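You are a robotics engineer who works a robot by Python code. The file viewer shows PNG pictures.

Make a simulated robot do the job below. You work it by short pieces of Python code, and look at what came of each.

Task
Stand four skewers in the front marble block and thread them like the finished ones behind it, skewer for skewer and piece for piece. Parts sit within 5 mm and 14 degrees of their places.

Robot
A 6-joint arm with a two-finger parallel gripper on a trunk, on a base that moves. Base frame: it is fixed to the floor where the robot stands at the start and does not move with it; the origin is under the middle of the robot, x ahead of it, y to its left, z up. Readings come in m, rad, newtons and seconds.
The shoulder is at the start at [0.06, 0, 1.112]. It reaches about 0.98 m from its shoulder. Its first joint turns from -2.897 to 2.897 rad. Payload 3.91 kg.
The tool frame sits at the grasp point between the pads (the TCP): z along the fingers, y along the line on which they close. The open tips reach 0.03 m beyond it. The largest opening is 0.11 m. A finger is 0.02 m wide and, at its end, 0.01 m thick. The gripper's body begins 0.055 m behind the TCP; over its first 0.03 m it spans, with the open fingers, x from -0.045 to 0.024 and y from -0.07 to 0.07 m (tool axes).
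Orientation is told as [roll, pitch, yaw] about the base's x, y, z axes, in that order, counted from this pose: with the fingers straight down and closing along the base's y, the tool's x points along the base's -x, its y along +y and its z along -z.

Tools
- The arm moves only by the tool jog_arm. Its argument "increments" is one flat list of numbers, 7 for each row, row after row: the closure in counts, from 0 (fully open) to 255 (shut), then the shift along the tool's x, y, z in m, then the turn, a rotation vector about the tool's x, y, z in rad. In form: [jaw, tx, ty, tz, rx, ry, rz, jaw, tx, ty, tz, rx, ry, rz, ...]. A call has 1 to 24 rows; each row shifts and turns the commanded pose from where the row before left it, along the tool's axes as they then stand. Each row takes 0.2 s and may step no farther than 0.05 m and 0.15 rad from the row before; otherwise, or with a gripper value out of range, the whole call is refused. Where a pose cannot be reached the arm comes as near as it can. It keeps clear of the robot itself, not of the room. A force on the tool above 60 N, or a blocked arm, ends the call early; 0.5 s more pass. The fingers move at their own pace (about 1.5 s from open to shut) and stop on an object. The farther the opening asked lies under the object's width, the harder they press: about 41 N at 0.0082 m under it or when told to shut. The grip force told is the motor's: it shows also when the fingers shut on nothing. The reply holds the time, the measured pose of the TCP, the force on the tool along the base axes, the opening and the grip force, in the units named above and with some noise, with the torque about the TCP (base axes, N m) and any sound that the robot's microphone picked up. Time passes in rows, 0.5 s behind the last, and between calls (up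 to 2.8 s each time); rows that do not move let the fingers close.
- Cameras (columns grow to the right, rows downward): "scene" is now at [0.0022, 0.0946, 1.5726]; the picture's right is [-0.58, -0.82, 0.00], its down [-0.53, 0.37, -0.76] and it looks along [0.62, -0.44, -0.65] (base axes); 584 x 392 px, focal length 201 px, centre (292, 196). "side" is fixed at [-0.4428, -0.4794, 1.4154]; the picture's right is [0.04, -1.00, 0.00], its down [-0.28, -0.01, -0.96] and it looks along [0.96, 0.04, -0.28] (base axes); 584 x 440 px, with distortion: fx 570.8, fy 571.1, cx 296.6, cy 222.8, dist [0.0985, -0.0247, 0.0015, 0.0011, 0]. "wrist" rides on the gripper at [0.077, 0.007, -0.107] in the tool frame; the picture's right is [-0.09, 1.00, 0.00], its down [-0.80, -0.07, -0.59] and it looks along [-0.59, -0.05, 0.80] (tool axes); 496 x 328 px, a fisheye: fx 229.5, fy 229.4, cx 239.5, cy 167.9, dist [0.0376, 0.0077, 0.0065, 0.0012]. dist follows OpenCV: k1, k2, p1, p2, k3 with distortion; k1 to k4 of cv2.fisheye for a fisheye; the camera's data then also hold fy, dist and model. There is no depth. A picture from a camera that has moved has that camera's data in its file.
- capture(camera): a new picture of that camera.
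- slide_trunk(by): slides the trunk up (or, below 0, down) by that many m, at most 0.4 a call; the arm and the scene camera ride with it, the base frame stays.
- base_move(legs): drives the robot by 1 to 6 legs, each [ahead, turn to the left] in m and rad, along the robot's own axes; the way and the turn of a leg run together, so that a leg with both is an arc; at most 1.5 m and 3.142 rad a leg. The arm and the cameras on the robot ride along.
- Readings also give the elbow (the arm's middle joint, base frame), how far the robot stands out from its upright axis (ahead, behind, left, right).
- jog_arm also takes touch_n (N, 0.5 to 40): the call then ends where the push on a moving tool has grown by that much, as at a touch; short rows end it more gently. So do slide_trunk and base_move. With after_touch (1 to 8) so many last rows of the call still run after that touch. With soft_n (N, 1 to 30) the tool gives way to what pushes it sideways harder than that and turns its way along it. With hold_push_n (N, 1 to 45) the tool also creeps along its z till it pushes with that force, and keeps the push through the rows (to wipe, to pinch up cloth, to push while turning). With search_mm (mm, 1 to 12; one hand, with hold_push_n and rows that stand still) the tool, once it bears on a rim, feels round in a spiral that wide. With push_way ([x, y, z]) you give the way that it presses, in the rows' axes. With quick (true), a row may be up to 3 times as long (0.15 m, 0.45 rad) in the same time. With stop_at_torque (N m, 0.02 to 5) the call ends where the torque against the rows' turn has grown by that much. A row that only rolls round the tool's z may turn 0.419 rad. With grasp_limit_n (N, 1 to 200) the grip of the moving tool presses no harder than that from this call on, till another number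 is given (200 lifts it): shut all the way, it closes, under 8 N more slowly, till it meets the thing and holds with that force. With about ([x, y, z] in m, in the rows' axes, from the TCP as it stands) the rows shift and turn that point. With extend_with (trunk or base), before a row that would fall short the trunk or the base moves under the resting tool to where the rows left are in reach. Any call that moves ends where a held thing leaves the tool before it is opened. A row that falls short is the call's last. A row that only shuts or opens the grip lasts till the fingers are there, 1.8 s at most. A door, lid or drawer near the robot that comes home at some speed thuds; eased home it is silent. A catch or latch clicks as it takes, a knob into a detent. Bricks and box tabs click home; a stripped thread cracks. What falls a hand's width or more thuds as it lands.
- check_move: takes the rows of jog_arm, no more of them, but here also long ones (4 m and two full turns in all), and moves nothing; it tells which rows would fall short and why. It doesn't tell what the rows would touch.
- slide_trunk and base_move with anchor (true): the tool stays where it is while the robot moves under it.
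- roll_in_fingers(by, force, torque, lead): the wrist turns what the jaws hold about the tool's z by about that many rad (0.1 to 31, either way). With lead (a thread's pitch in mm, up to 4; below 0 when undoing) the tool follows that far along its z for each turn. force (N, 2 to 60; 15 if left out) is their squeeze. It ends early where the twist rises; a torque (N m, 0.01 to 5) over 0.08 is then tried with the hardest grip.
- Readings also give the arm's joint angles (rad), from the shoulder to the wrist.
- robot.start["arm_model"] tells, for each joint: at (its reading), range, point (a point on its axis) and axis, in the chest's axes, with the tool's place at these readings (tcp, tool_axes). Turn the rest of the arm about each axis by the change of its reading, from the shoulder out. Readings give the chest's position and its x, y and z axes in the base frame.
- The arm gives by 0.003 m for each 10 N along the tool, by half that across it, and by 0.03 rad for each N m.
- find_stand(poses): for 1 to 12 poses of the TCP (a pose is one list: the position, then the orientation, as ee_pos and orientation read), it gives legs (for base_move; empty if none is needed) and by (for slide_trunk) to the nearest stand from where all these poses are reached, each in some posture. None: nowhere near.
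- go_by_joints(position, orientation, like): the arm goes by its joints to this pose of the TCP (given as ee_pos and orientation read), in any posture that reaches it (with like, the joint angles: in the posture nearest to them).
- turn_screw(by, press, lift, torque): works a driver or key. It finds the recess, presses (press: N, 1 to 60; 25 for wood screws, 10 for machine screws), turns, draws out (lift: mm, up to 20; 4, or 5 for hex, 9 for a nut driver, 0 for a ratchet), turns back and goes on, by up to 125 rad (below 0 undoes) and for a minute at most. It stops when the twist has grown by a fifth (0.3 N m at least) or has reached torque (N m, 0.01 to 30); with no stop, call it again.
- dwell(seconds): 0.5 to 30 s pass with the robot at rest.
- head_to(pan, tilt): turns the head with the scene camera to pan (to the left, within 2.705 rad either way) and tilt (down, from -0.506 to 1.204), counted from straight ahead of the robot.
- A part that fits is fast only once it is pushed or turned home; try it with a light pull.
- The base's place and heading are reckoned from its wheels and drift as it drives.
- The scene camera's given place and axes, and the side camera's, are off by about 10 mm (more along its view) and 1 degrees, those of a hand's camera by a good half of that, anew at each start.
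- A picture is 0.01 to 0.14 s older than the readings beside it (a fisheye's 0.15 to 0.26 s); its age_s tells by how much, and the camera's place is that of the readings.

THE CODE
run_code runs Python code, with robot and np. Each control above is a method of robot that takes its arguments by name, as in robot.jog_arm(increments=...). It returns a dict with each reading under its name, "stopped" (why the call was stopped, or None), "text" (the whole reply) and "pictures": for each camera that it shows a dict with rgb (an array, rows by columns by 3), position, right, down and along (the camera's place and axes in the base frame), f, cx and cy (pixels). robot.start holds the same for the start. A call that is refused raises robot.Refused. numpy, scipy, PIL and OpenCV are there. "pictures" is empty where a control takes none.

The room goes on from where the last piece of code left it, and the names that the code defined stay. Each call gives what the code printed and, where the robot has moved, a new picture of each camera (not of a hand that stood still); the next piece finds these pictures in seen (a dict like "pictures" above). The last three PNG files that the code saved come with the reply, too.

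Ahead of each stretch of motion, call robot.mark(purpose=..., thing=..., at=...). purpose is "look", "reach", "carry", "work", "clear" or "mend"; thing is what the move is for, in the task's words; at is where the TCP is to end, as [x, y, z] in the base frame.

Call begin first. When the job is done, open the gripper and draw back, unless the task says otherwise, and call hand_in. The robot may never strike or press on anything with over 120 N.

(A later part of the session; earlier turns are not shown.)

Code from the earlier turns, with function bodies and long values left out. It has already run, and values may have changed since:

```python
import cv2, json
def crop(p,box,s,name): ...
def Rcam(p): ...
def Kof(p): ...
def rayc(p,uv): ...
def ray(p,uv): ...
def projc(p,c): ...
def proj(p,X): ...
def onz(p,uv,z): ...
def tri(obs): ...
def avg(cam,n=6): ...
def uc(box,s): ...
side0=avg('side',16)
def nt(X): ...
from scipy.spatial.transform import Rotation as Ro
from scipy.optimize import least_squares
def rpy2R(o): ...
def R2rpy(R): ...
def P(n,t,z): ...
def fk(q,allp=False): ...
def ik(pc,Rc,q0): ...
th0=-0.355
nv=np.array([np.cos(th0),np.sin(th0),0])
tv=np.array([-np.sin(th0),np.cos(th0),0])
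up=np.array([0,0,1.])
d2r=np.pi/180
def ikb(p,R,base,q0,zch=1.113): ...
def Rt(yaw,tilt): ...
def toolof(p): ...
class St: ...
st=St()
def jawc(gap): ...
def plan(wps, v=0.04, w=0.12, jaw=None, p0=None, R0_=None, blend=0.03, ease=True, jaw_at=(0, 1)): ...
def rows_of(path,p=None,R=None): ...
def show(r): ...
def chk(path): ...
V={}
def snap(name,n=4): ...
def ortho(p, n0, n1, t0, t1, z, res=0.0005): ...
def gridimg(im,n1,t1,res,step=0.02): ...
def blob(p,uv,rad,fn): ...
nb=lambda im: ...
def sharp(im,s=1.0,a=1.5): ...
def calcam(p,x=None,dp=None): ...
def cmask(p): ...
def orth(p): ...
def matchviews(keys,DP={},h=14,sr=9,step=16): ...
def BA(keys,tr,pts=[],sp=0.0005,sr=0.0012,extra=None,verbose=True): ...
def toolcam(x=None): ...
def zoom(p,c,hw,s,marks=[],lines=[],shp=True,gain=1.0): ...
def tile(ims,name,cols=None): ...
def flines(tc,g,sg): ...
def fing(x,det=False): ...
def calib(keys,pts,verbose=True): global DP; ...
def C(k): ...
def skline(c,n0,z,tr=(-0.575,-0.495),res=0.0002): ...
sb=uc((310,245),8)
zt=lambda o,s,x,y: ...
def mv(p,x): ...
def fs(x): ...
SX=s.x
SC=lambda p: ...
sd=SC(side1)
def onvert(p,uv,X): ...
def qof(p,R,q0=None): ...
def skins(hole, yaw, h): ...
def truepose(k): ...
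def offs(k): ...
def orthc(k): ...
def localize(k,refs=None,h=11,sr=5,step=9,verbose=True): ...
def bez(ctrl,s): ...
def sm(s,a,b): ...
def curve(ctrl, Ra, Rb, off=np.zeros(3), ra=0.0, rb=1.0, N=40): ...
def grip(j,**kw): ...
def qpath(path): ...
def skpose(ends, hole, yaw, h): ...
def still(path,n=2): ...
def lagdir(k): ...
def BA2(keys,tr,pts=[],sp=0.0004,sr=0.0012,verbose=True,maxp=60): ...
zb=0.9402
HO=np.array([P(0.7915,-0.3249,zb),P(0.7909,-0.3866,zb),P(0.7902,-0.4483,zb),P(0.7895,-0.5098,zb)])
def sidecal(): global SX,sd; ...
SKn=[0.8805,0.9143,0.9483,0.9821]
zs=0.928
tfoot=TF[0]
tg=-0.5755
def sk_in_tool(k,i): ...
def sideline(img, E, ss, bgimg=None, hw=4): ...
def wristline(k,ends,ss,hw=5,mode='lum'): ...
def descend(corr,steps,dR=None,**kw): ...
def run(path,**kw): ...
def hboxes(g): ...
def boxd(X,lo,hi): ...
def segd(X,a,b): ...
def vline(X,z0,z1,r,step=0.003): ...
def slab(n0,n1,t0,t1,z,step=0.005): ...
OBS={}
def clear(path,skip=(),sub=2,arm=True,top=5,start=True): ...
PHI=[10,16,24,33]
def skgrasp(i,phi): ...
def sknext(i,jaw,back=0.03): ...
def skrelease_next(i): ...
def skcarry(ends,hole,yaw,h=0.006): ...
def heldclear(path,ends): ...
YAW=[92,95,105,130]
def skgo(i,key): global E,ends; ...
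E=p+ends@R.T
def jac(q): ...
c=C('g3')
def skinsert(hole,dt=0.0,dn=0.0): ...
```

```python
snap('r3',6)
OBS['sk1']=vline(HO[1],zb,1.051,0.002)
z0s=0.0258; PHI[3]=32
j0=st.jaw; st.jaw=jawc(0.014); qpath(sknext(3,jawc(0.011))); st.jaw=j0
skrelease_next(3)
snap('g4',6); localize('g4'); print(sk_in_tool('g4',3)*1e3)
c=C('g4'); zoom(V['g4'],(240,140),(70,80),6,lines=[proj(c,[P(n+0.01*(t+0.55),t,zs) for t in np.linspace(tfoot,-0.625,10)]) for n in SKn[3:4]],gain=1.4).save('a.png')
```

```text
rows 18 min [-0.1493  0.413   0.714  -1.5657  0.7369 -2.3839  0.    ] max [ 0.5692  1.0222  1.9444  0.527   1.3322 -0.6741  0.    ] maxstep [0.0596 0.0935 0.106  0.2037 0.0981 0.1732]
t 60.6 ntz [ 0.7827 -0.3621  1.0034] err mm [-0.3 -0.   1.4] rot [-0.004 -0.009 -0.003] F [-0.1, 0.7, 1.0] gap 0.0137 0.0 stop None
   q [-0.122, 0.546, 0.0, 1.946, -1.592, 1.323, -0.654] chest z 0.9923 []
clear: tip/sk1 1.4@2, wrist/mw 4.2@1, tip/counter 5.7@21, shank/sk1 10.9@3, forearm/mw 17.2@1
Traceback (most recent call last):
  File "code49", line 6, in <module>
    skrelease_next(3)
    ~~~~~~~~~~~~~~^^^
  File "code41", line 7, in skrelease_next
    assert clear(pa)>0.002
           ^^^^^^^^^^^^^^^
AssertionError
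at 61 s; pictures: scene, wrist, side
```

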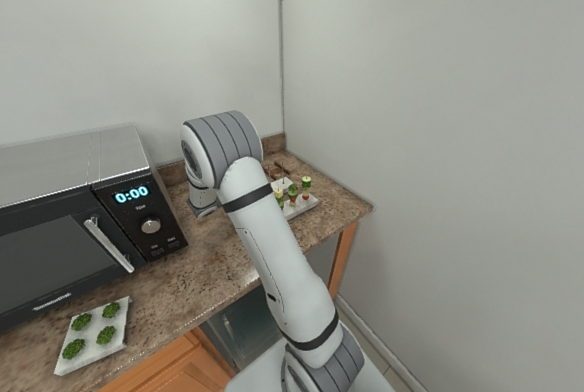

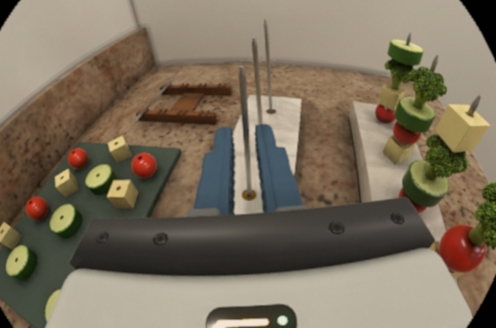

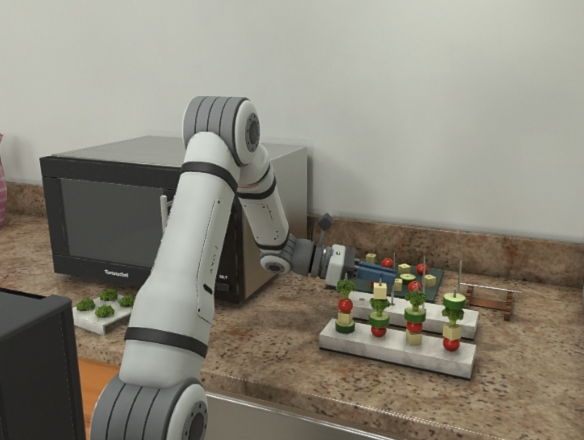

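```python
snap('r3o',8)
def sknext(i,jaw,back=0.03):
    pg,Rg=skgrasp(i,PHI[i]); g=np.array([0,0,z0s]); G0=st.p+st.R@g; G1=pg+Rg@g-back*Rg[:,2]
    zb_=-st.R[:,2]
    c=[G0,G0+zb_*0.012+up*0.04,G0+zb_*0.01+up*0.12,G0+up*0.13+nv*0.06-tv*0.04,G1+up*0.16+tv*0.02,G1-Rg[:,2]*0.05,G1]
    return plan(curve(c,st.R,Rg,g,0.18,0.92),v=0.03,w=0.11,jaw=jaw,jaw_at=(0.5,0.8))
pg,Rg=skgrasp(3,PHI[3])
pa=sknext(3,jawc(0.011)); pa=pa+[(pa[-1][0],pg-d*Rg[:,2],Rg) for d in (0.018,0.009,0.003,0,0,0)]
qpath(pa); c=clear(pa,top=8)
```

```text
rows 25 min [-0.131   0.3598  0.6593 -1.577   0.7646 -2.3839  0.    ] max [ 0.5695  1.0836  1.9444  0.527   1.3212 -0.6899  0.    ] maxstep [0.0557 0.0917 0.1024 0.194  0.0972 0.1565]
clear: tip/sk1 0.6@2, tip/counter 5.7@22, wrist/mw 14.1@1, shank/sk1 15.7@2, shank/counter 21.1@22, forearm/mw 27.1@1, body/fin0 28.8@0, cam/wall 29.1@17
at 61 s; pictures: none, as the robot has not moved
```

```python
def sknext(i,jaw,back=0.03):
    pg,Rg=skgrasp(i,PHI[i]); g=np.array([0,0,z0s]); zb_=-st.R[:,2]; G0=st.p+st.R@g+zb_*0.012+up*0.014; G1=pg+Rg@g-back*Rg[:,2]
    c=[G0,G0+zb_*0.004+up*0.04,G0+up*0.11,G0+up*0.115+nv*0.06-tv*0.04,G1+up*0.16+tv*0.02,G1-Rg[:,2]*0.05,G1]
    return plan([(G0-st.R@g,st.R)]+curve(c,st.R,Rg,g,0.16,0.92),v=0.032,w=0.115,jaw=jaw,jaw_at=(0.5,0.8))
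pa=sknext(3,jawc(0.011)); pa=pa+[(pa[-1][0],pg-d*Rg[:,2],Rg) for d in (0.018,0.009,0.003,0,0,0)]
qpath(pa); c=clear(pa,top=8,sub=4)
if c>0.0025:
    run(pa)
    snap('g4',6); localize('g4'); print(sk_in_tool('g4',3)*1e3)
    c=C('g4'); zoom(V['g4'],(240,140),(70,80),6,lines=[proj(c,[P(n+0.01*(t+0.55),t,zs) for t in np.linspace(tfoot,-0.625,10)]) for n in SKn[3:4]],gain=1.4).save('a.png')
```

```text
rows 24 min [-0.1484  0.3428  0.6593 -1.5682  0.7671 -2.3839  0.    ] max [ 0.5699  1.0836  1.9487  0.527   1.3329 -0.6851  0.    ] maxstep [0.0618 0.1013 0.1133 0.2077 0.1027 0.1678]
clear: tip/sk1 3.7@0, tip/counter 5.7@21, wrist/mw 6.1@1, shank/sk1 18.0@0, forearm/mw 19.0@1, shank/counter 21.1@21, body/fin0 28.7@0, cam/wall 29.1@16
t 65.5 ntz [ 0.9696 -0.5804  0.9503] err mm [ 1.2 -0.1  0.8] rot [-0.004 -0.003 -0.002] F [0.3, -0.3, -0.5] gap 0.0106 0.0 stop None
   q [0.546, 1.084, 0.0, 0.656, 0.524, 1.073, -2.37] chest z 0.9923 []
g4 n 44 res px 0.11 dp [-0.8 -0.8 -1.4] [0.2 1.  0.1] sd [0.22 0.12 0.25] | true-cmd [ 0.8 -0.1  0. ] [-4.4 -4.3 -0.4]
[[-83.5225   0.5956  41.2749]
 [ -0.3127   0.7665  25.4352]
 [ 49.1024   0.868   16.0286]]
at 66 s; pictures: scene, wrist, side, a.png
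```

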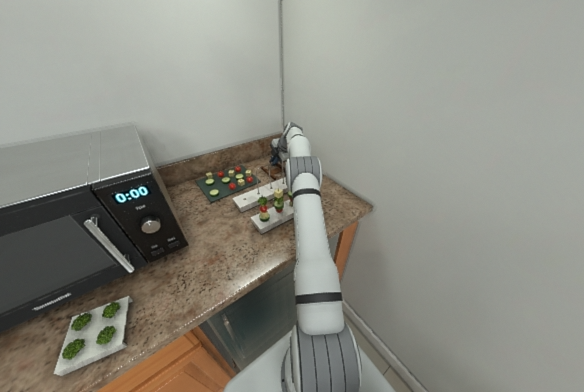

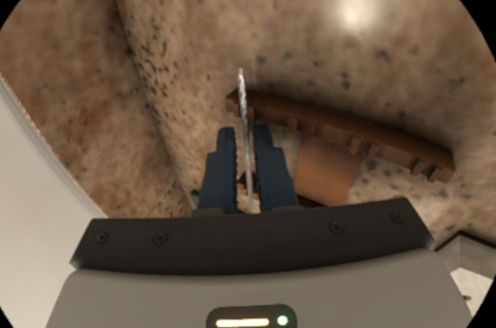

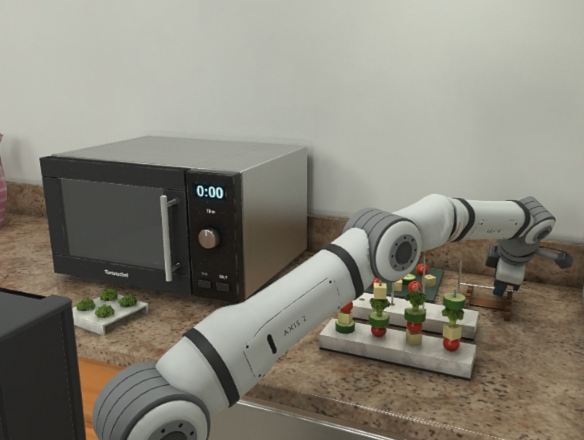

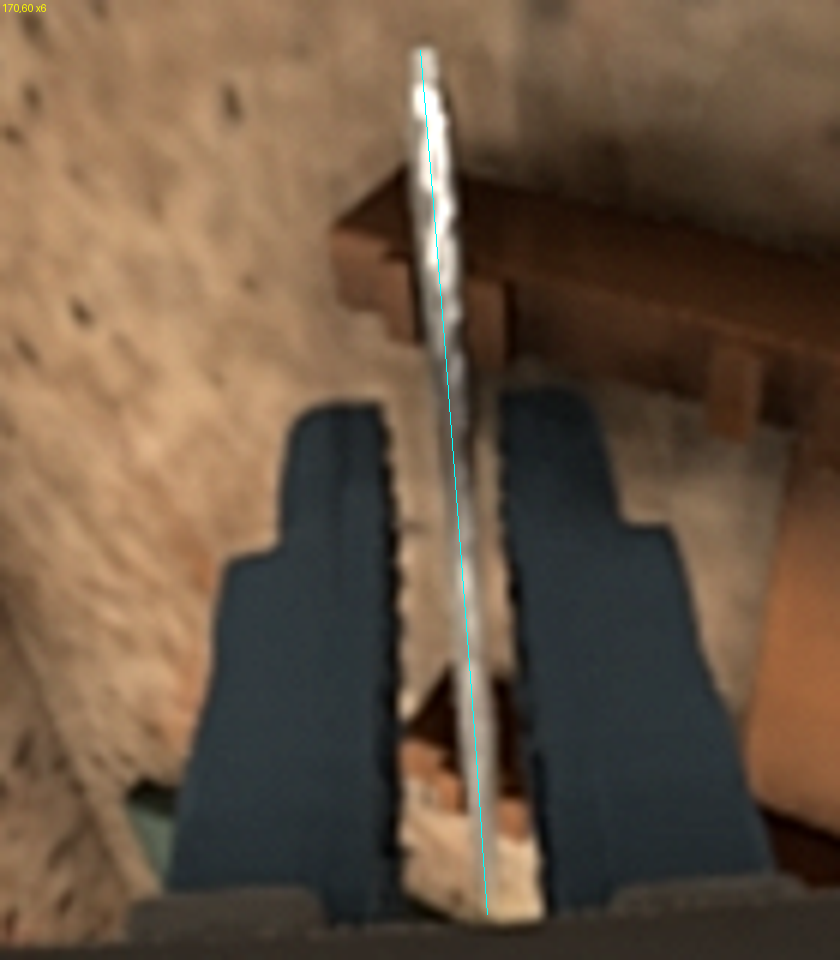

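```python
ends=sk_in_tool('g4',3); ends[:,1]=-0.0003; st.gap=0.003; j0=st.jaw; st.jaw=255
for yaw in (128,133,138):
    pa=still(skcarry(ends,HO[0],yaw,0.008)); p1,R1=skpose(ends,HO[0],yaw,-0.026)
    print(yaw); clear(pa+[(255,p1,R1)],top=6); print(heldclear(pa,ends)); qpath(pa)
st.jaw=j0
```

```text
128
clear: wrist/mw 13.7@15, body/sk1 14.5@10, tip/counter 14.8@0, body/fin0 24.0@20, forearm/mw 26.7@15, body/fblock 29.9@20
[43, 36, 32, 36, 39, 41, 42, 42, 41, 40, 39, 38, 42, 46, 36, 30, 20, 8, 8, 8]
rows 20 min [-0.1914  0.3318  0.6466 -1.8824  0.5009 -2.3539  0.    ] max [ 0.5433  1.0713  2.1739  0.5165  1.1293 -0.5977  0.    ] maxstep [0.0532 0.1057 0.1496 0.264  0.111  0.2222]
133
clear: body/sk1 9.2@10, tip/counter 14.8@0, body/fin0 16.6@17, body/fblock 29.9@20, shank/counter 30.1@0, wrist/mw 31.1@15
[43, 36, 33, 36, 39, 41, 42, 42, 41, 40, 39, 39, 42, 46, 35, 30, 20, 8, 8, 8]
rows 20 min [-0.1657  0.302   0.6465 -1.9965  0.4444 -2.3582  0.    ] max [ 0.5433  1.0712  2.2243  0.5164  1.0978 -0.5502  0.    ] maxstep [0.0512 0.107  0.1532 0.2977 0.1144 0.2528]
138
clear: body/sk1 4.5@10, body/fin0 8.3@17, tip/counter 14.8@0, body/fblock 29.9@20, shank/counter 30.2@0, body/sk2 34.2@6
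[43, 36, 33, 36, 39, 41, 42, 42, 41, 40, 39, 39, 43, 45, 35, 30, 20, 8, 8, 8]
rows 20 min [-0.1342  0.2747  0.6465 -2.122   0.3853 -2.3739  0.    ] max [ 0.5433  1.0711  2.27    0.5164  1.0979 -0.4961  0.    ] maxstep [0.049  0.1082 0.1567 0.3406 0.1176 0.292 ]
at 66 s; pictures: none, as the robot has not moved
```

```python
def skcarry(ends,hole,yaw,h=0.006):
    p1,R1=skpose(ends,hole,yaw,h); g=ends[1]; G0=st.p+st.R@g; G1=p1+R1@g; n0=G0@nv; t1=G1@tv
    c=[G0,G0+up*0.06,P(n0,(tg+t1)/2-0.02,1.07),P(0.92,t1+0.005,1.10),G1+up*0.04,G1]
    return plan(curve(c,st.R,R1,g,0.06,0.88),v=0.03,w=0.10)
YAW[3]=130.5
skgo(3,'g4')
```

```text
clear: tip/counter 15.0@0, wrist/mw 19.5@16, body/fin0 20.4@18, body/sk1 26.2@10, shank/counter 30.3@0
[43, 37, 35, 40, 45, 49, 53, 54, 55, 56, 55, 54, 53, 53, 57, 46, 36, 21, 8, 8, 8]
rows 21 min [-0.1792  0.3125  0.6446 -1.938   0.513  -2.353   0.    ] max [ 0.5432  1.0717  2.1997  0.516   1.1025 -0.5747  0.    ] maxstep [0.0492 0.0958 0.1283 0.2428 0.1038 0.1995]
t 66.7 ntz [ 0.9699 -0.5805  0.9507] err mm [ 1.6 -0.2  1.2] rot [-0.004 -0.003 -0.002] F [1.2, 0.7, -0.8] gap 0.0022 41.0 stop None
   q [0.546, 1.086, 0.0, 0.651, 0.522, 1.077, -2.368] chest z 0.9923 []
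t 71.0 ntz [ 0.7747 -0.3059  1.0382] err mm [-0.4  0.3  0.2] rot [-0.    -0.008  0.005] F [0.1, -0.6, -0.4] gap 0.0022 41.1 stop None
   q [-0.175, 0.33, 0.0, 2.204, -1.95, 1.103, -0.562] chest z 0.9923 []
i4 n 106 res px 0.09 dp [ 0.5 -2.4  0.5] [-0.4 -2.   2.9] sd [0.24 0.31 0.51] | true-cmd [-0.  -1.  -0.1] [ 0.7 -8.6  5.3]
[[ 0.7924 -0.3258  0.9482]
 [ 0.7916 -0.3258  1.0329]
 [ 0.7912 -0.3259  1.0832]] [[ 0.7915 -0.3249  0.9402]]
at 71 s; pictures: scene, wrist, side, a.png
```

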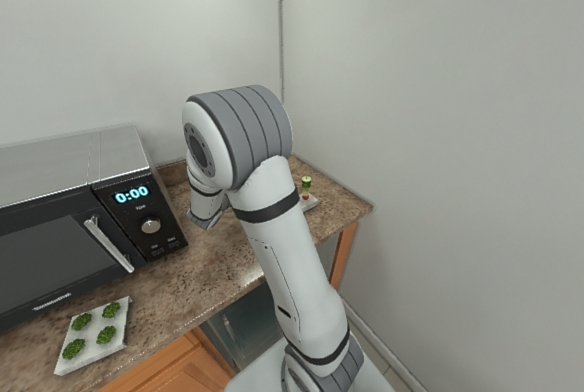

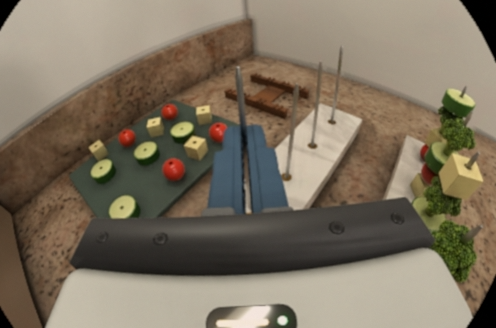

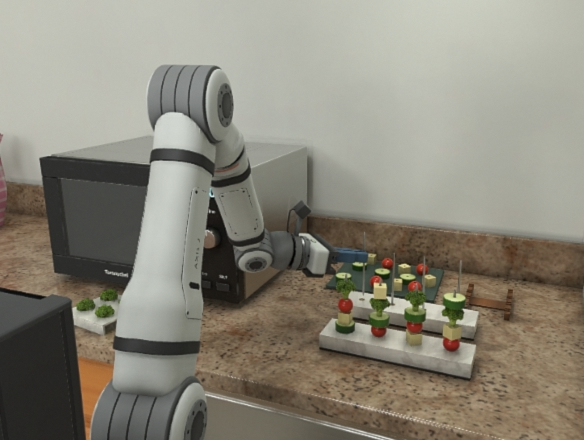

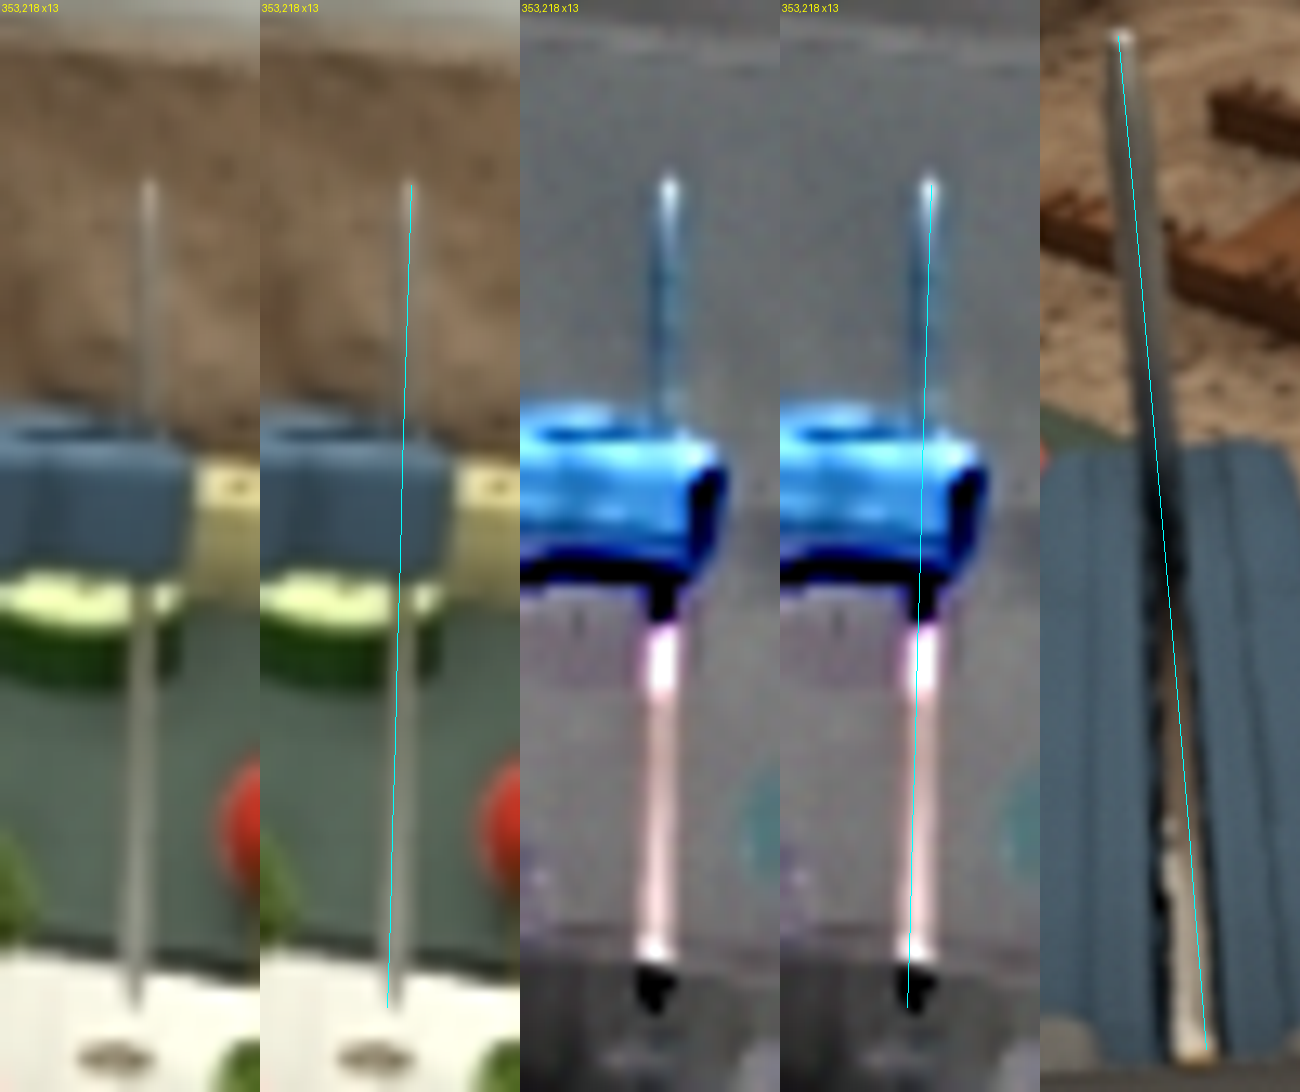

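```python
hz=st.R[:,2].copy(); hz[2]=0; hz/=np.linalg.norm(hz)
foot=E[0]+0.0013*hz; top=E[2]-0.0004*hz; d=(top-foot)/np.linalg.norm(top-foot); rv=np.cross(d,up)*0.7; dR=Ro.from_rotvec(rv).as_matrix()
corr=HO[0]-foot+0.0002*nv; corr[2]=0
p,R=truepose('i4'); corr=corr+(dR@(p-foot)-(p-foot)); print(nt(corr),nt(rv))
z0=E[0][2]; zm=st.r['ee_pos'][2]; tot=z0-zb
r=descend(corr,[tot/4]*4+[0.002,0.002,0.003,0.003,0.003,0.003,0.003,0.002,0.002]+[0.001]*5,dR=dR,touch_n=7); print('depth',(zb-(z0+r['ee_pos'][2]-zm-corr[2]))*1e3,r['moment'])
```

```text
[[-0.0005  0.0013  0.0003]] [[ 0.0062  0.0118 -0.    ]]
t 74.9 ntz [ 0.774  -0.3043  1.0033] err mm [-0.6  0.5  1. ] rot [-0.009 -0.009  0.003] F [0.3, 0.2, 5.1] gap 0.0022 40.6 stop None
   q [-0.178, 0.403, 0.0, 2.22, -1.981, 1.134, -0.485] chest z 0.9924 []
depth 27.235090959602417 [-0.08, -0.08, -0.01]
at 75 s; pictures: scene, wrist, side
```

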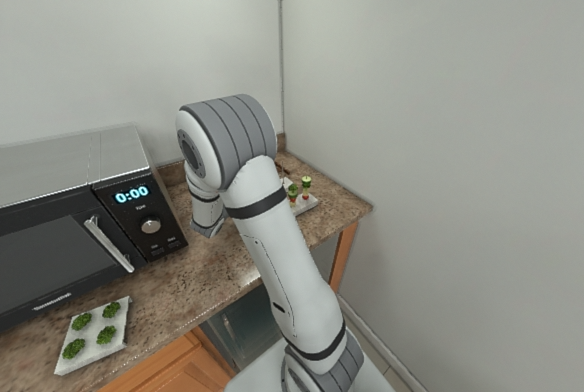

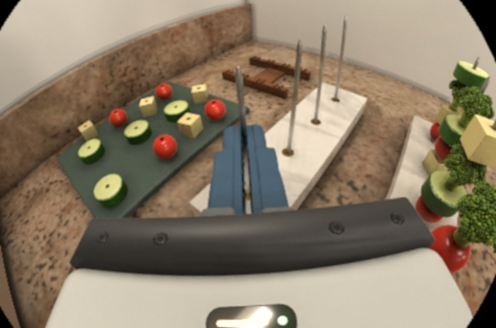

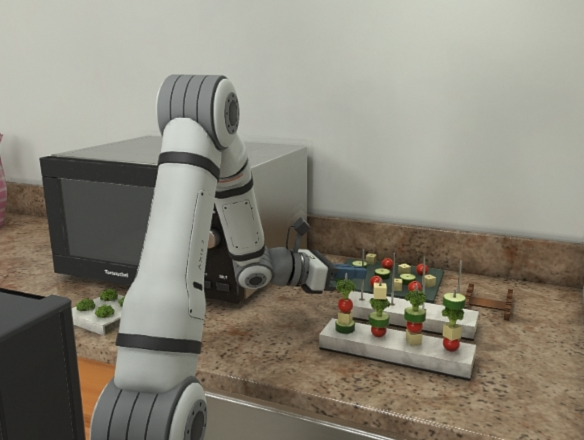

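```python
robot.mark(purpose='clear',thing='skewer',at=list(st.p-0.012*st.R[:,2]+0.08*up))
grip(jawc(0.016)); snap('r4o',8); sideR=avg('side',12)
OBS['sk0']=vline(HO[0],zb,1.051,0.002)
for k in ('r3o','r4o','r2'): localize(k)
tile([gridimg(ortho(C(k),0.86,1.10,-0.46,-0.19,0.935,0.0004)[0],1.10,-0.19,0.0004) for k in ('i3','i4','r4o')]+[gridimg(ortho(sd,0.86,1.10,-0.46,-0.19,0.935,0.0004)[0],1.10,-0.19,0.0004)],'a.png',2)
zoom(V['r4o'],(150,150),(100,75),7).save('b.png')
```

```text
t 76.1 ntz [ 0.7741 -0.3042  1.003 ] err mm [-0.5  0.7  0.7] rot [-0.009 -0.007  0.003] F [0.3, 0.0, -0.9] gap 0.0164 0.1 stop None
   q [-0.18, 0.403, 0.0, 2.22, -1.981, 1.136, -0.485] chest z 0.9923 []
r3o n 167 res px 0.11 dp [ 0.1 -0.4 -0.5] [ 0.7 -4.3  0.8] sd [0.13 0.09 0.14] | true-cmd [0.5 0.8 2. ] [ -2.4 -10.2  -1.7]
r4o n 90 res px 0.09 dp [-1.5 -0.1 -0.1] [1.5 0.3 0.8] sd [0.23 0.35 0.56] | true-cmd [-0.5  0.3  1.6] [-7.6 -8.7  5.3]
r2 n 373 res px 0.08 dp [-0.3  0.1 -0.7] [ 0.5 -2.7  1.7] sd [0.11 0.07 0.1 ] | true-cmd [-0.2  1.5  0. ] [-2.6 -7.1  6.7]
at 76 s; pictures: scene, wrist, side, a.png, b.png
```

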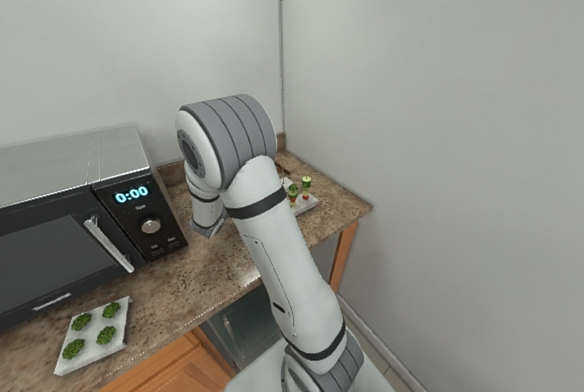

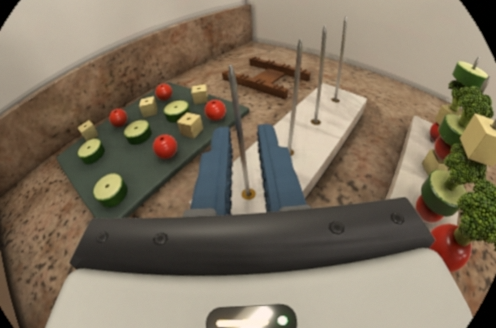

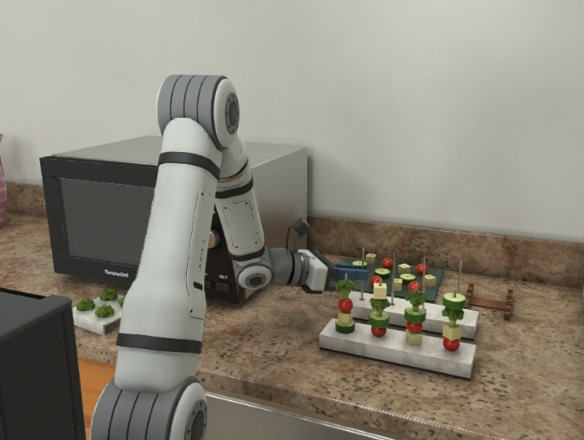

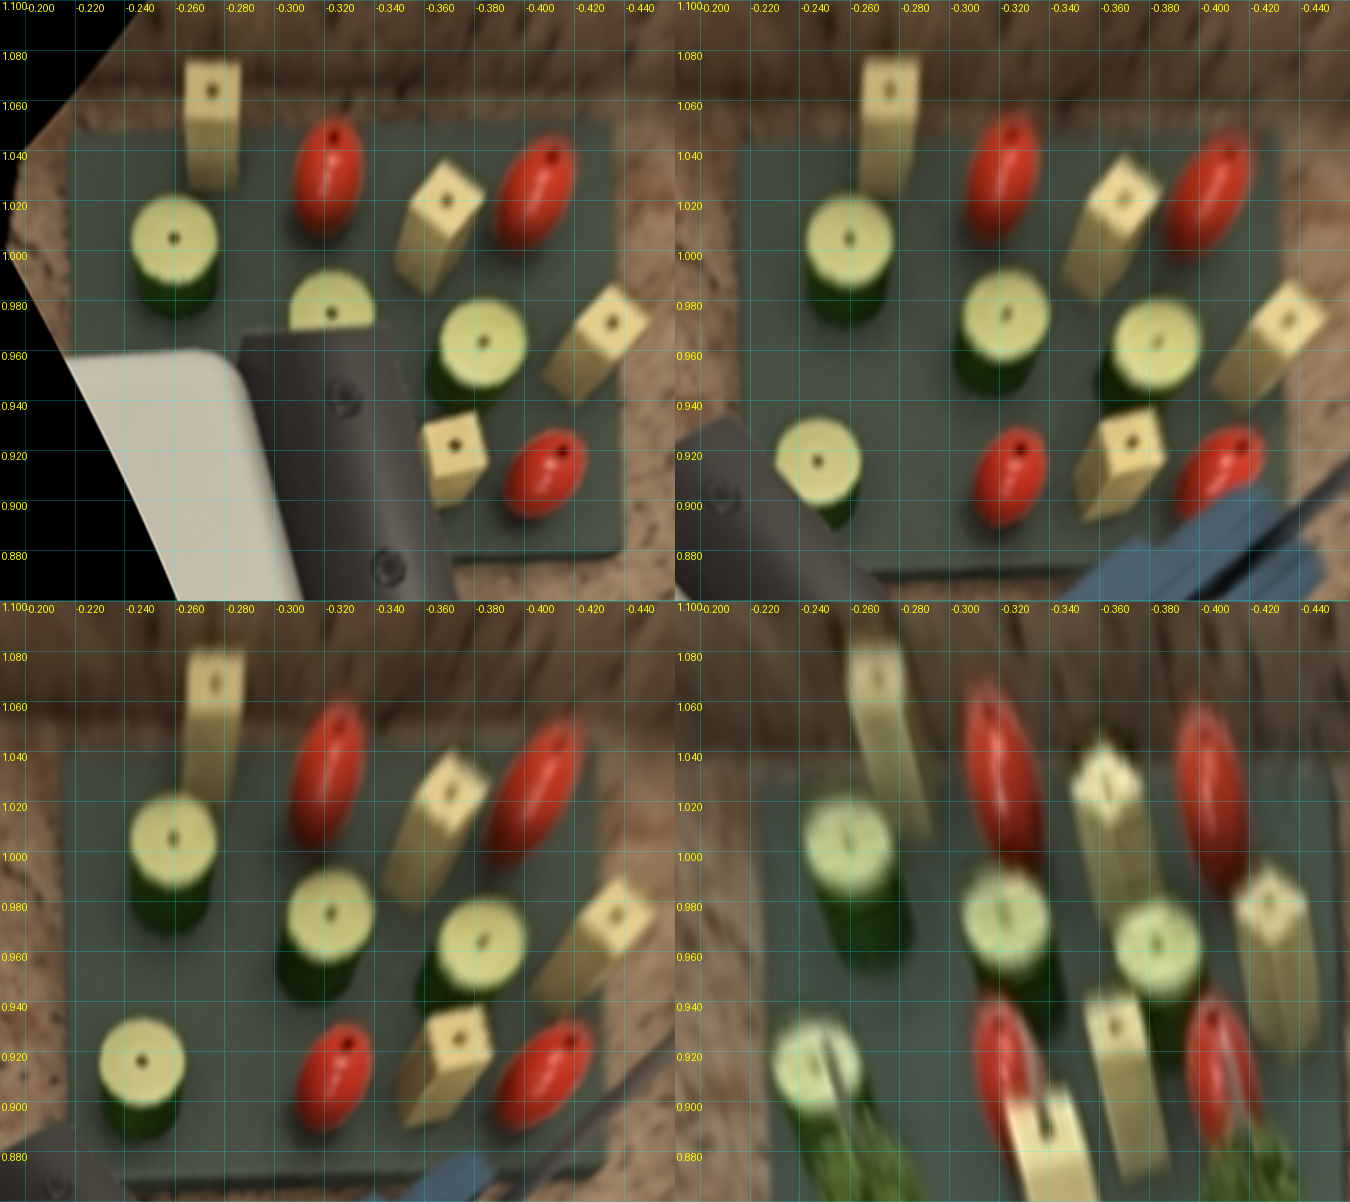

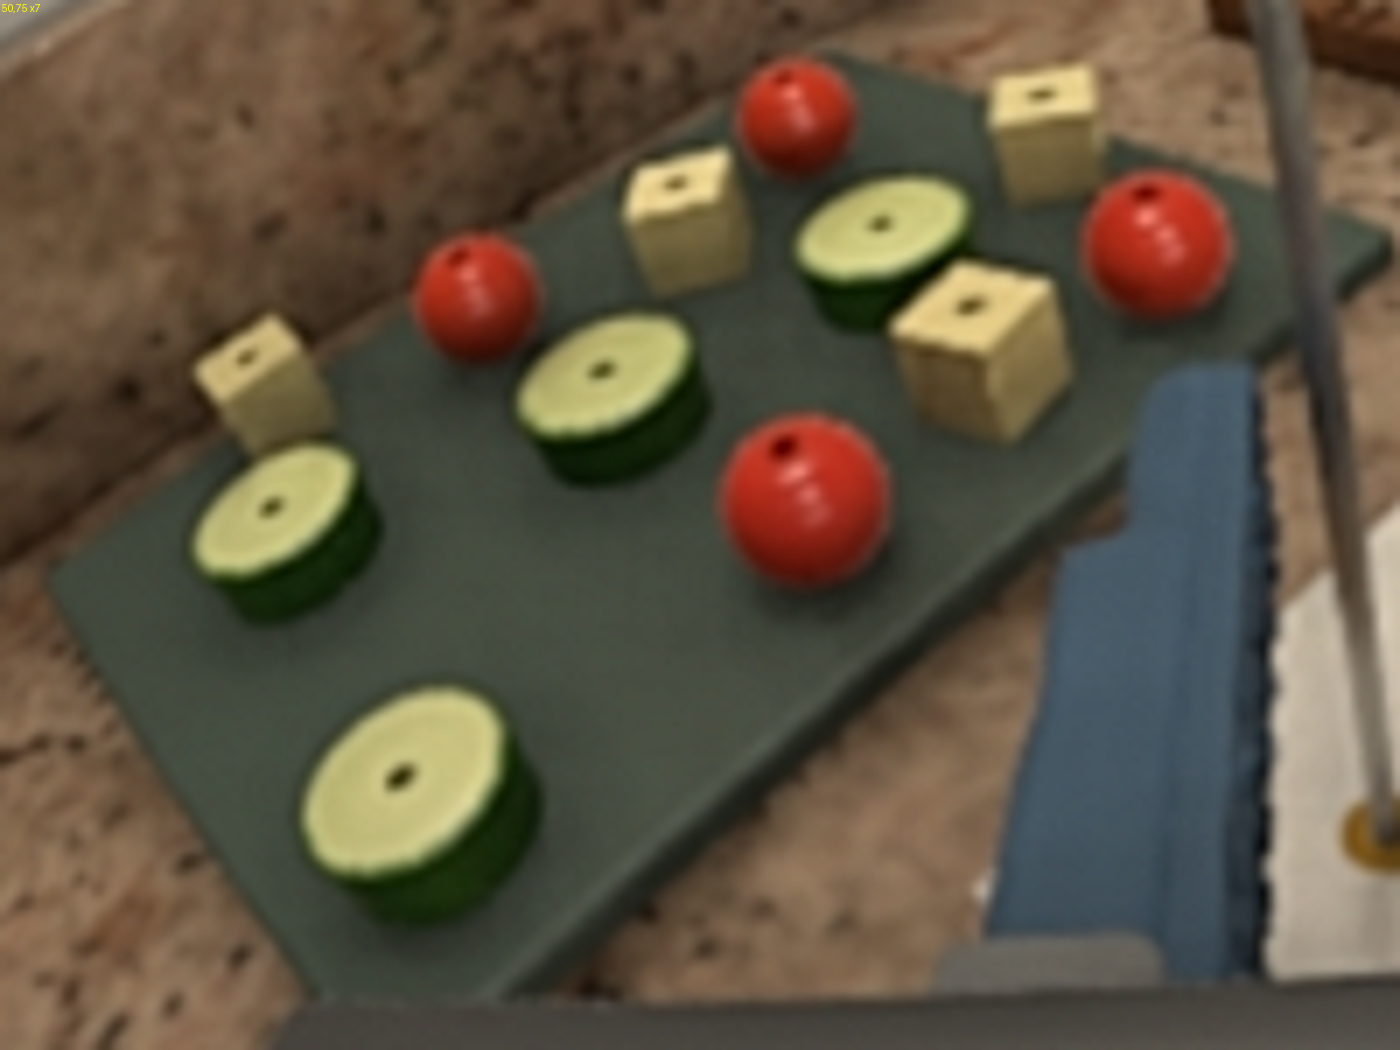

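```python
dark=lambda im:-im[...,0]
PC={'cuA':(0.9155,-0.247,0.935),'cuB':(1.0045,-0.260,0.935),'cuC':(0.9745,-0.3225,0.935),'cuD':(0.963,-0.383,0.935),
    'chA':(0.9654,-0.4305,0.9412),'chB':(0.916,-0.369,0.9412),'chC':(1.012,-0.366,0.9412),'chD':(1.053,-0.2745,0.9412),
    'toA':(0.9115,-0.324,0.944),'toB':(0.910,-0.409,0.944),'toC':(1.030,-0.322,0.944),'toD':(1.022,-0.405,0.944)}
PX={}
def vis(k,uv): return 5<uv[0]<490 and 3<uv[1]<205
for nm,g in PC.items():
    X=P(*g); obs=[]
    for k in ('v1','v2','v3','i3','r3o','i4','r4o','i2','r2'):
        c=C(k); u=proj(c,X)[0]
        if not(5<u[0]<490 and 3<u[1]<270): continue
        px=V[k]['rgb'][int(round(u[1]))-3:int(round(u[1]))+4,int(round(u[0]))-3:int(round(u[0]))+4].reshape(-1,3).mean(0)
        if px[0]<px[2]*1.5: continue
        try: b=blob(V[k],u,2.2 if k!='v3' else 4,dark)
        except Exception: continue
        if np.isfinite(b).all() and np.linalg.norm(b-u)<2.0: obs.append((k,c,b))
    b=blob(side0,proj(sd,X)[0],2.0,dark)
    if np.isfinite(b).all() and np.linalg.norm(b-proj(sd,X)[0])<1.5 and nm[:2]!='to': obs.append(('side',sd,b))
    Xn,e=tri([(c,b) for k,c,b in obs]); PX[nm]=Xn
    print(nm,nt(Xn)[0],[k for k,c,b in obs],np.abs(e).max())
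```

```text
cuA [ 0.9132 -0.2467  0.9373] ['i4', 'r4o'] 0.2
cuB [ 1.0041 -0.2593  0.9352] ['r3o', 'i4', 'r4o', 'side'] 0.5
cuC [ 0.9748 -0.3222  0.9352] ['v1', 'i3', 'r3o', 'i4', 'r4o', 'side'] 0.5
cuD [ 0.9632 -0.383   0.9352] ['i3', 'r3o', 'i4', 'r4o', 'r2', 'side'] 0.2
chA [ 0.966  -0.4307  0.9399] ['v2', 'v3', 'i3', 'r3o', 'i4', 'r4o', 'r2'] 0.3
chB [ 0.9184 -0.3698  0.9397] ['v1', 'i3', 'r3o', 'i4', 'r4o'] 0.2
code15:22: RuntimeWarning: invalid value encountered in divide
  c=np.array([(w*xx).sum(),(w*yy).sum()])/w.sum()
numpy/_core/fromnumeric.py:3860: RuntimeWarning: Mean of empty slice.
  return _methods._mean(a, axis=axis, dtype=dtype,
numpy/_core/_methods.py:144: RuntimeWarning: invalid value encountered in scalar divide
  ret = ret.dtype.type(ret / rcount)
chC [ 1.0131 -0.3662  0.9402] ['i3', 'r3o', 'i4', 'r4o', 'i2', 'r2'] 0.3
chD [ 1.0548 -0.2749  0.9405] ['i3', 'i4', 'r4o'] 0.2
toA [ 0.9127 -0.3243  0.943 ] ['v1', 'v2', 'i4', 'r4o'] 0.6
toB [ 0.9086 -0.4057  0.9481] ['i3', 'r3o', 'i4'] 0.4
toC [ 1.0265 -0.3207  0.9483] ['i3', 'r3o'] 0.1
toD [ 1.0266 -0.4053  0.9433] ['i2', 'r2'] 0.0
at 76 s; pictures: none, as the robot has not moved
```

```python
def cubelines(c,top,yaw,a=0.0215):
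    Rz=Ro.from_euler('z',th0+yaw*d2r).as_matrix(); cs=np.array([[1,1,0],[1,-1,0],[-1,-1,0],[-1,1,0],[1,1,0]])*a/2@Rz.T+top
    L=[proj(c,cs),proj(c,cs-up*a)]+[proj(c,[x,x-up*a]) for x in cs[:4]]; return L
def cubesil(c,top,yaw,a,shape,org,s=4):
    Rz=Ro.from_euler('z',th0+yaw*d2r).as_matrix(); cs=np.array([[1,1,0],[1,-1,0],[-1,-1,0],[-1,1,0]])*a/2@Rz.T+top
    return proj(c,np.r_[cs,cs-up*a])
ims=[]
for nm in ('chA','chB','chC','chD'):
    q=nt(PX[nm])[0]
    for k in ('i3','r4o'):
        o=ortho(C(k),q[0]-0.02,q[0]+0.02,q[1]-0.02,q[1]+0.02,0.9402,0.00012)[0]; ims.append(gridimg(o,q[0]+0.02,q[1]+0.02,0.00012,0.01))
tile(ims,'a.png',4)
FT=[-0.332,-0.3937,-0.4553,-0.5168]; FN=[0.6527,0.6518,0.6508,0.6499]
FC={0:(P(FN[0],FT[0],zb+0.0365),0),1:(P(FN[1],FT[1],1.0372),14),2:(P(FN[2],FT[2],zb+0.0215),33),3:(P(FN[3],FT[3],zb+0.046),52)}
def showfc():
    ims=[]
    for i,(top,yaw) in FC.items():
        for c in (sd,C('v3'),C('r3o'),C('r2')):
            u=proj(c,top-up*0.01)[0]; hw=14 if c is sd else 24
            ims.append(zoom(c,u,hw,336//(2*hw),lines=cubelines(c,top,yaw),gain=1.2))
    tile(ims,'b.png',4)
showfc()
```

```text
at 76 s; pictures: a.png, b.png
```

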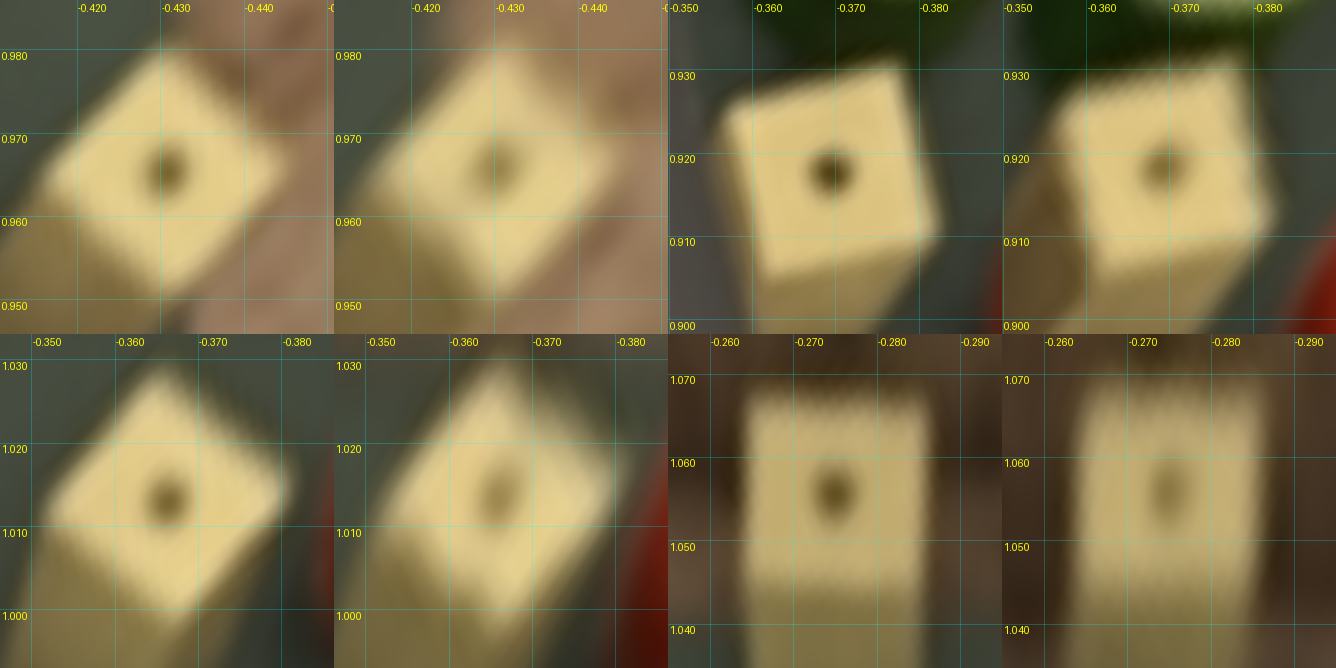

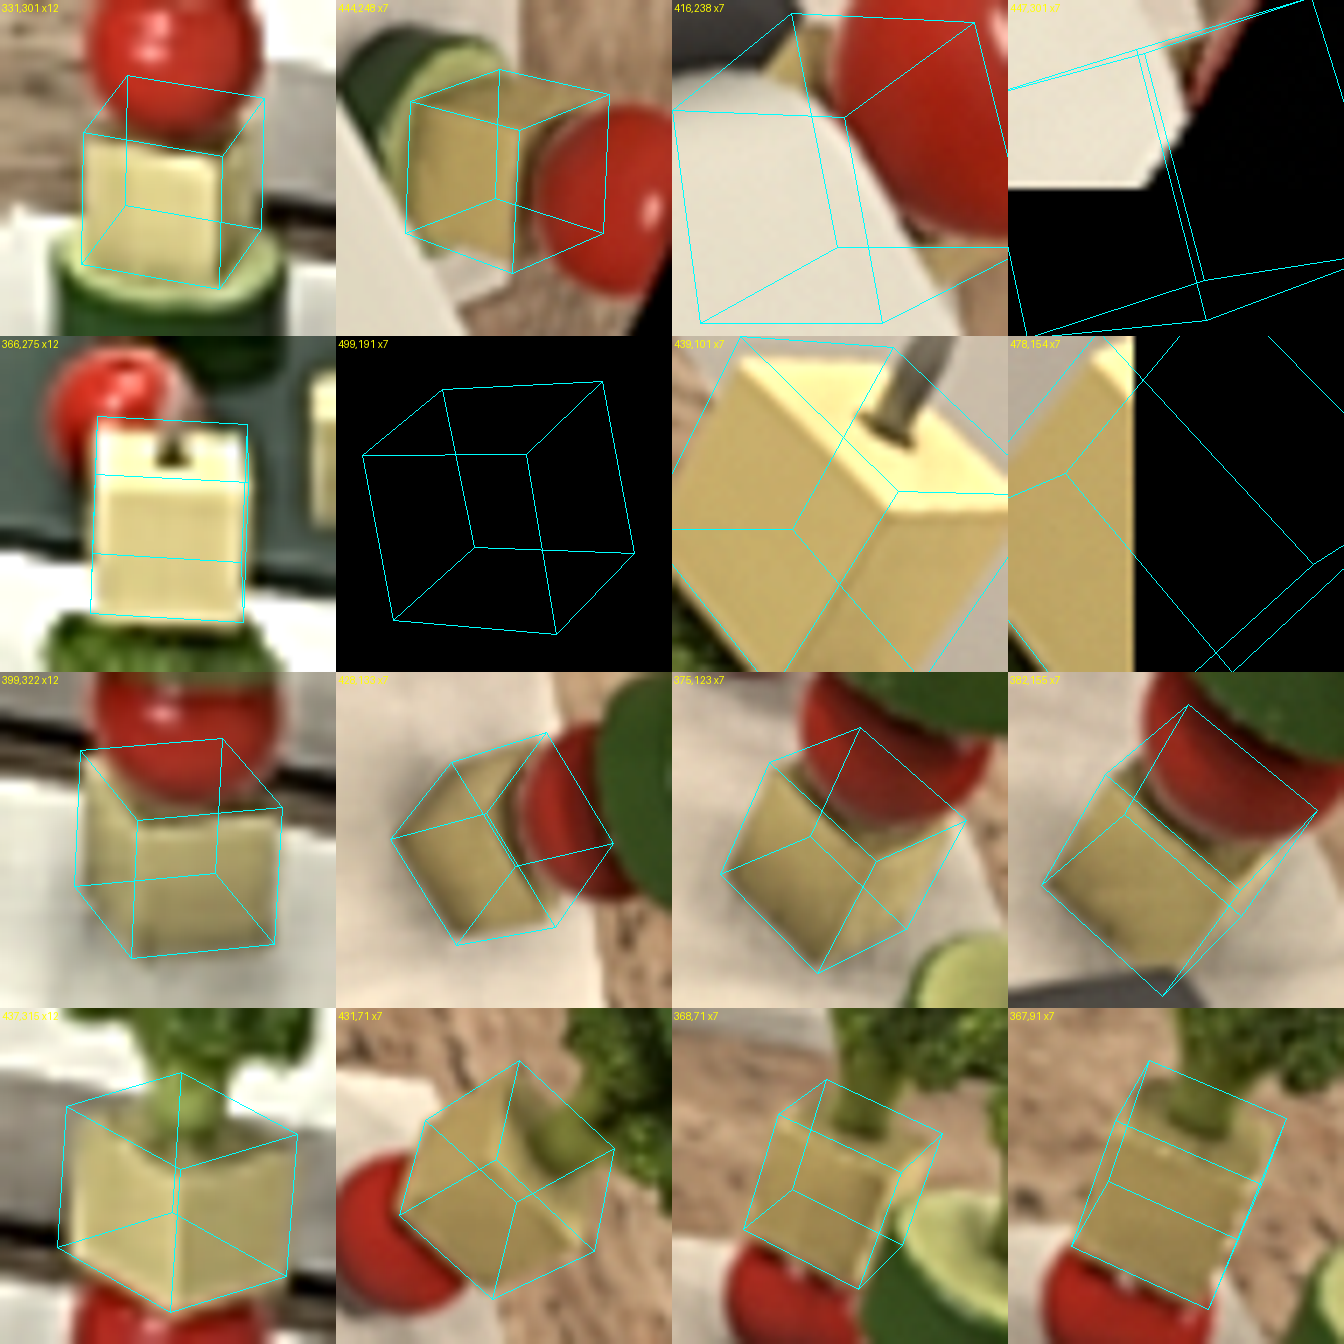

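```python
def redfit(c,X,r=0.0135,nang=48):
    u=proj(c,X)[0]; f=c['rgb'].astype(np.float32); g=(f[...,0]-1.0*np.maximum(f[...,1],f[...,2]))/(f.sum(2)+30)
    rp=r/np.linalg.norm(X-c['position'])*c['f']; pts=[]
    for a in np.linspace(0,2*np.pi,nang,endpoint=False):
        s=np.arange(0.55*rp,1.5*rp,0.1,dtype=np.float32); xs=(u[0]+s*np.cos(a)).astype(np.float32); ys=(u[1]+s*np.sin(a)).astype(np.float32)
        pr=cv2.remap(f[...,0]-1.15*f[...,1],xs[None],ys[None],cv2.INTER_CUBIC)[0]; gg=cv2.remap(g,xs[None],ys[None],cv2.INTER_LINEAR)[0]
        if gg[:5].mean()<0.2 or gg[-5:].mean()>0.15: continue
        i=np.argmin(np.gradient(cv2.GaussianBlur(pr[None],(0,0),4)[0])); pts.append((xs[i],ys[i]))
    return np.array(pts)
def spherefit(cams,X):
    D=[(c,redfit(c,X)) for c in cams]; D=[(c,ray(c,p)) for c,p in D if len(p)>24]
    def f(x): return np.concatenate([np.linalg.norm(np.cross(d,x[:3]-c['position']),axis=1)-x[3] for c,d in D])*1e3
    s=least_squares(f,np.r_[X,0.0135],loss='cauchy',f_scale=0.3,x_scale=0.001); return s.x,len(D),np.median(np.abs(s.fun))
for nm in ('toA','toB','toC','toD'):
    X=P(PC[nm][0],PC[nm][1],0.932); cams=[C(k) for k in ('v1','v2','i3','r3o','i4','r4o','i2','r2') if 12<proj(C(k),X)[0][0]<480 and proj(C(k),X)[0][1]<260]+[sd]
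    x,n,e=spherefit(cams,X); print(nm,nt(x[:3])[0],x[3],n,e); PX[nm]=x[:3].copy()
for i,z in ((0,0.049),(1,0.012),(2,0.034),(3,0.012)):
    X=P(FN[i],FT[i],zb+z); cams=[C(k) for k in ('v3','i3','r3o','i2','r2') if 12<proj(C(k),X)[0][0]<480 and proj(C(k),X)[0][1]<260]+[sd]
    x,n,e=spherefit(cams,X); print(i,nt(x[:3])[0]-[0,0,zb],x[3],n,e)
w=lambda x,y:zt((50,75),7,x,y)
print('board',nt(tri([(C('r4o'),w(1392,236)),(sd,sb(997,443))])[0]),nt(tri([(C('r4o'),w(48,575)),(sd,sb(303,108))])[0]))
sdR=mv(sideR,SX); ims=[]
for i in range(4):
    T=HO[i]+up*0.11
    for c in (C('r4o'),C('r3o'),sdR): ims.append(zoom(c,proj(c,T)[0],10,14,marks=proj(c,T),gain=1.3))
tile(ims,'a.png',3)
```

```text
toA [ 0.9119 -0.3244  0.9321] 0.013316075707941551 5 0.3030357343607841
toB [ 0.9119 -0.4086  0.9327] 0.013220386204807361 5 0.24659669974448628
toC [ 1.0304 -0.3209  0.9333] 0.012969570967678057 5 0.3322248272412086
toD [ 1.0246 -0.4046  0.9327] 0.013166957616879572 7 0.28036257422780086
0 [ 0.652  -0.332   0.0477] 0.013206550056306518 2 0.29695940283333033
1 [-0.2542 -0.6055  0.4797] 5.367651462667887e-07 1 9.207773319940526e-06
2 [-0.2542 -0.6055  0.4797] 9.060049276150429e-07 1 1.03490808444841e-08
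3 [ 0.6497 -0.5177  0.0118] 0.013109847660583807 6 0.26349341932558995
board [[ 0.893  -0.454   0.9168]] [[ 1.0602 -0.2131  0.9232]]
at 76 s; pictures: a.png
```

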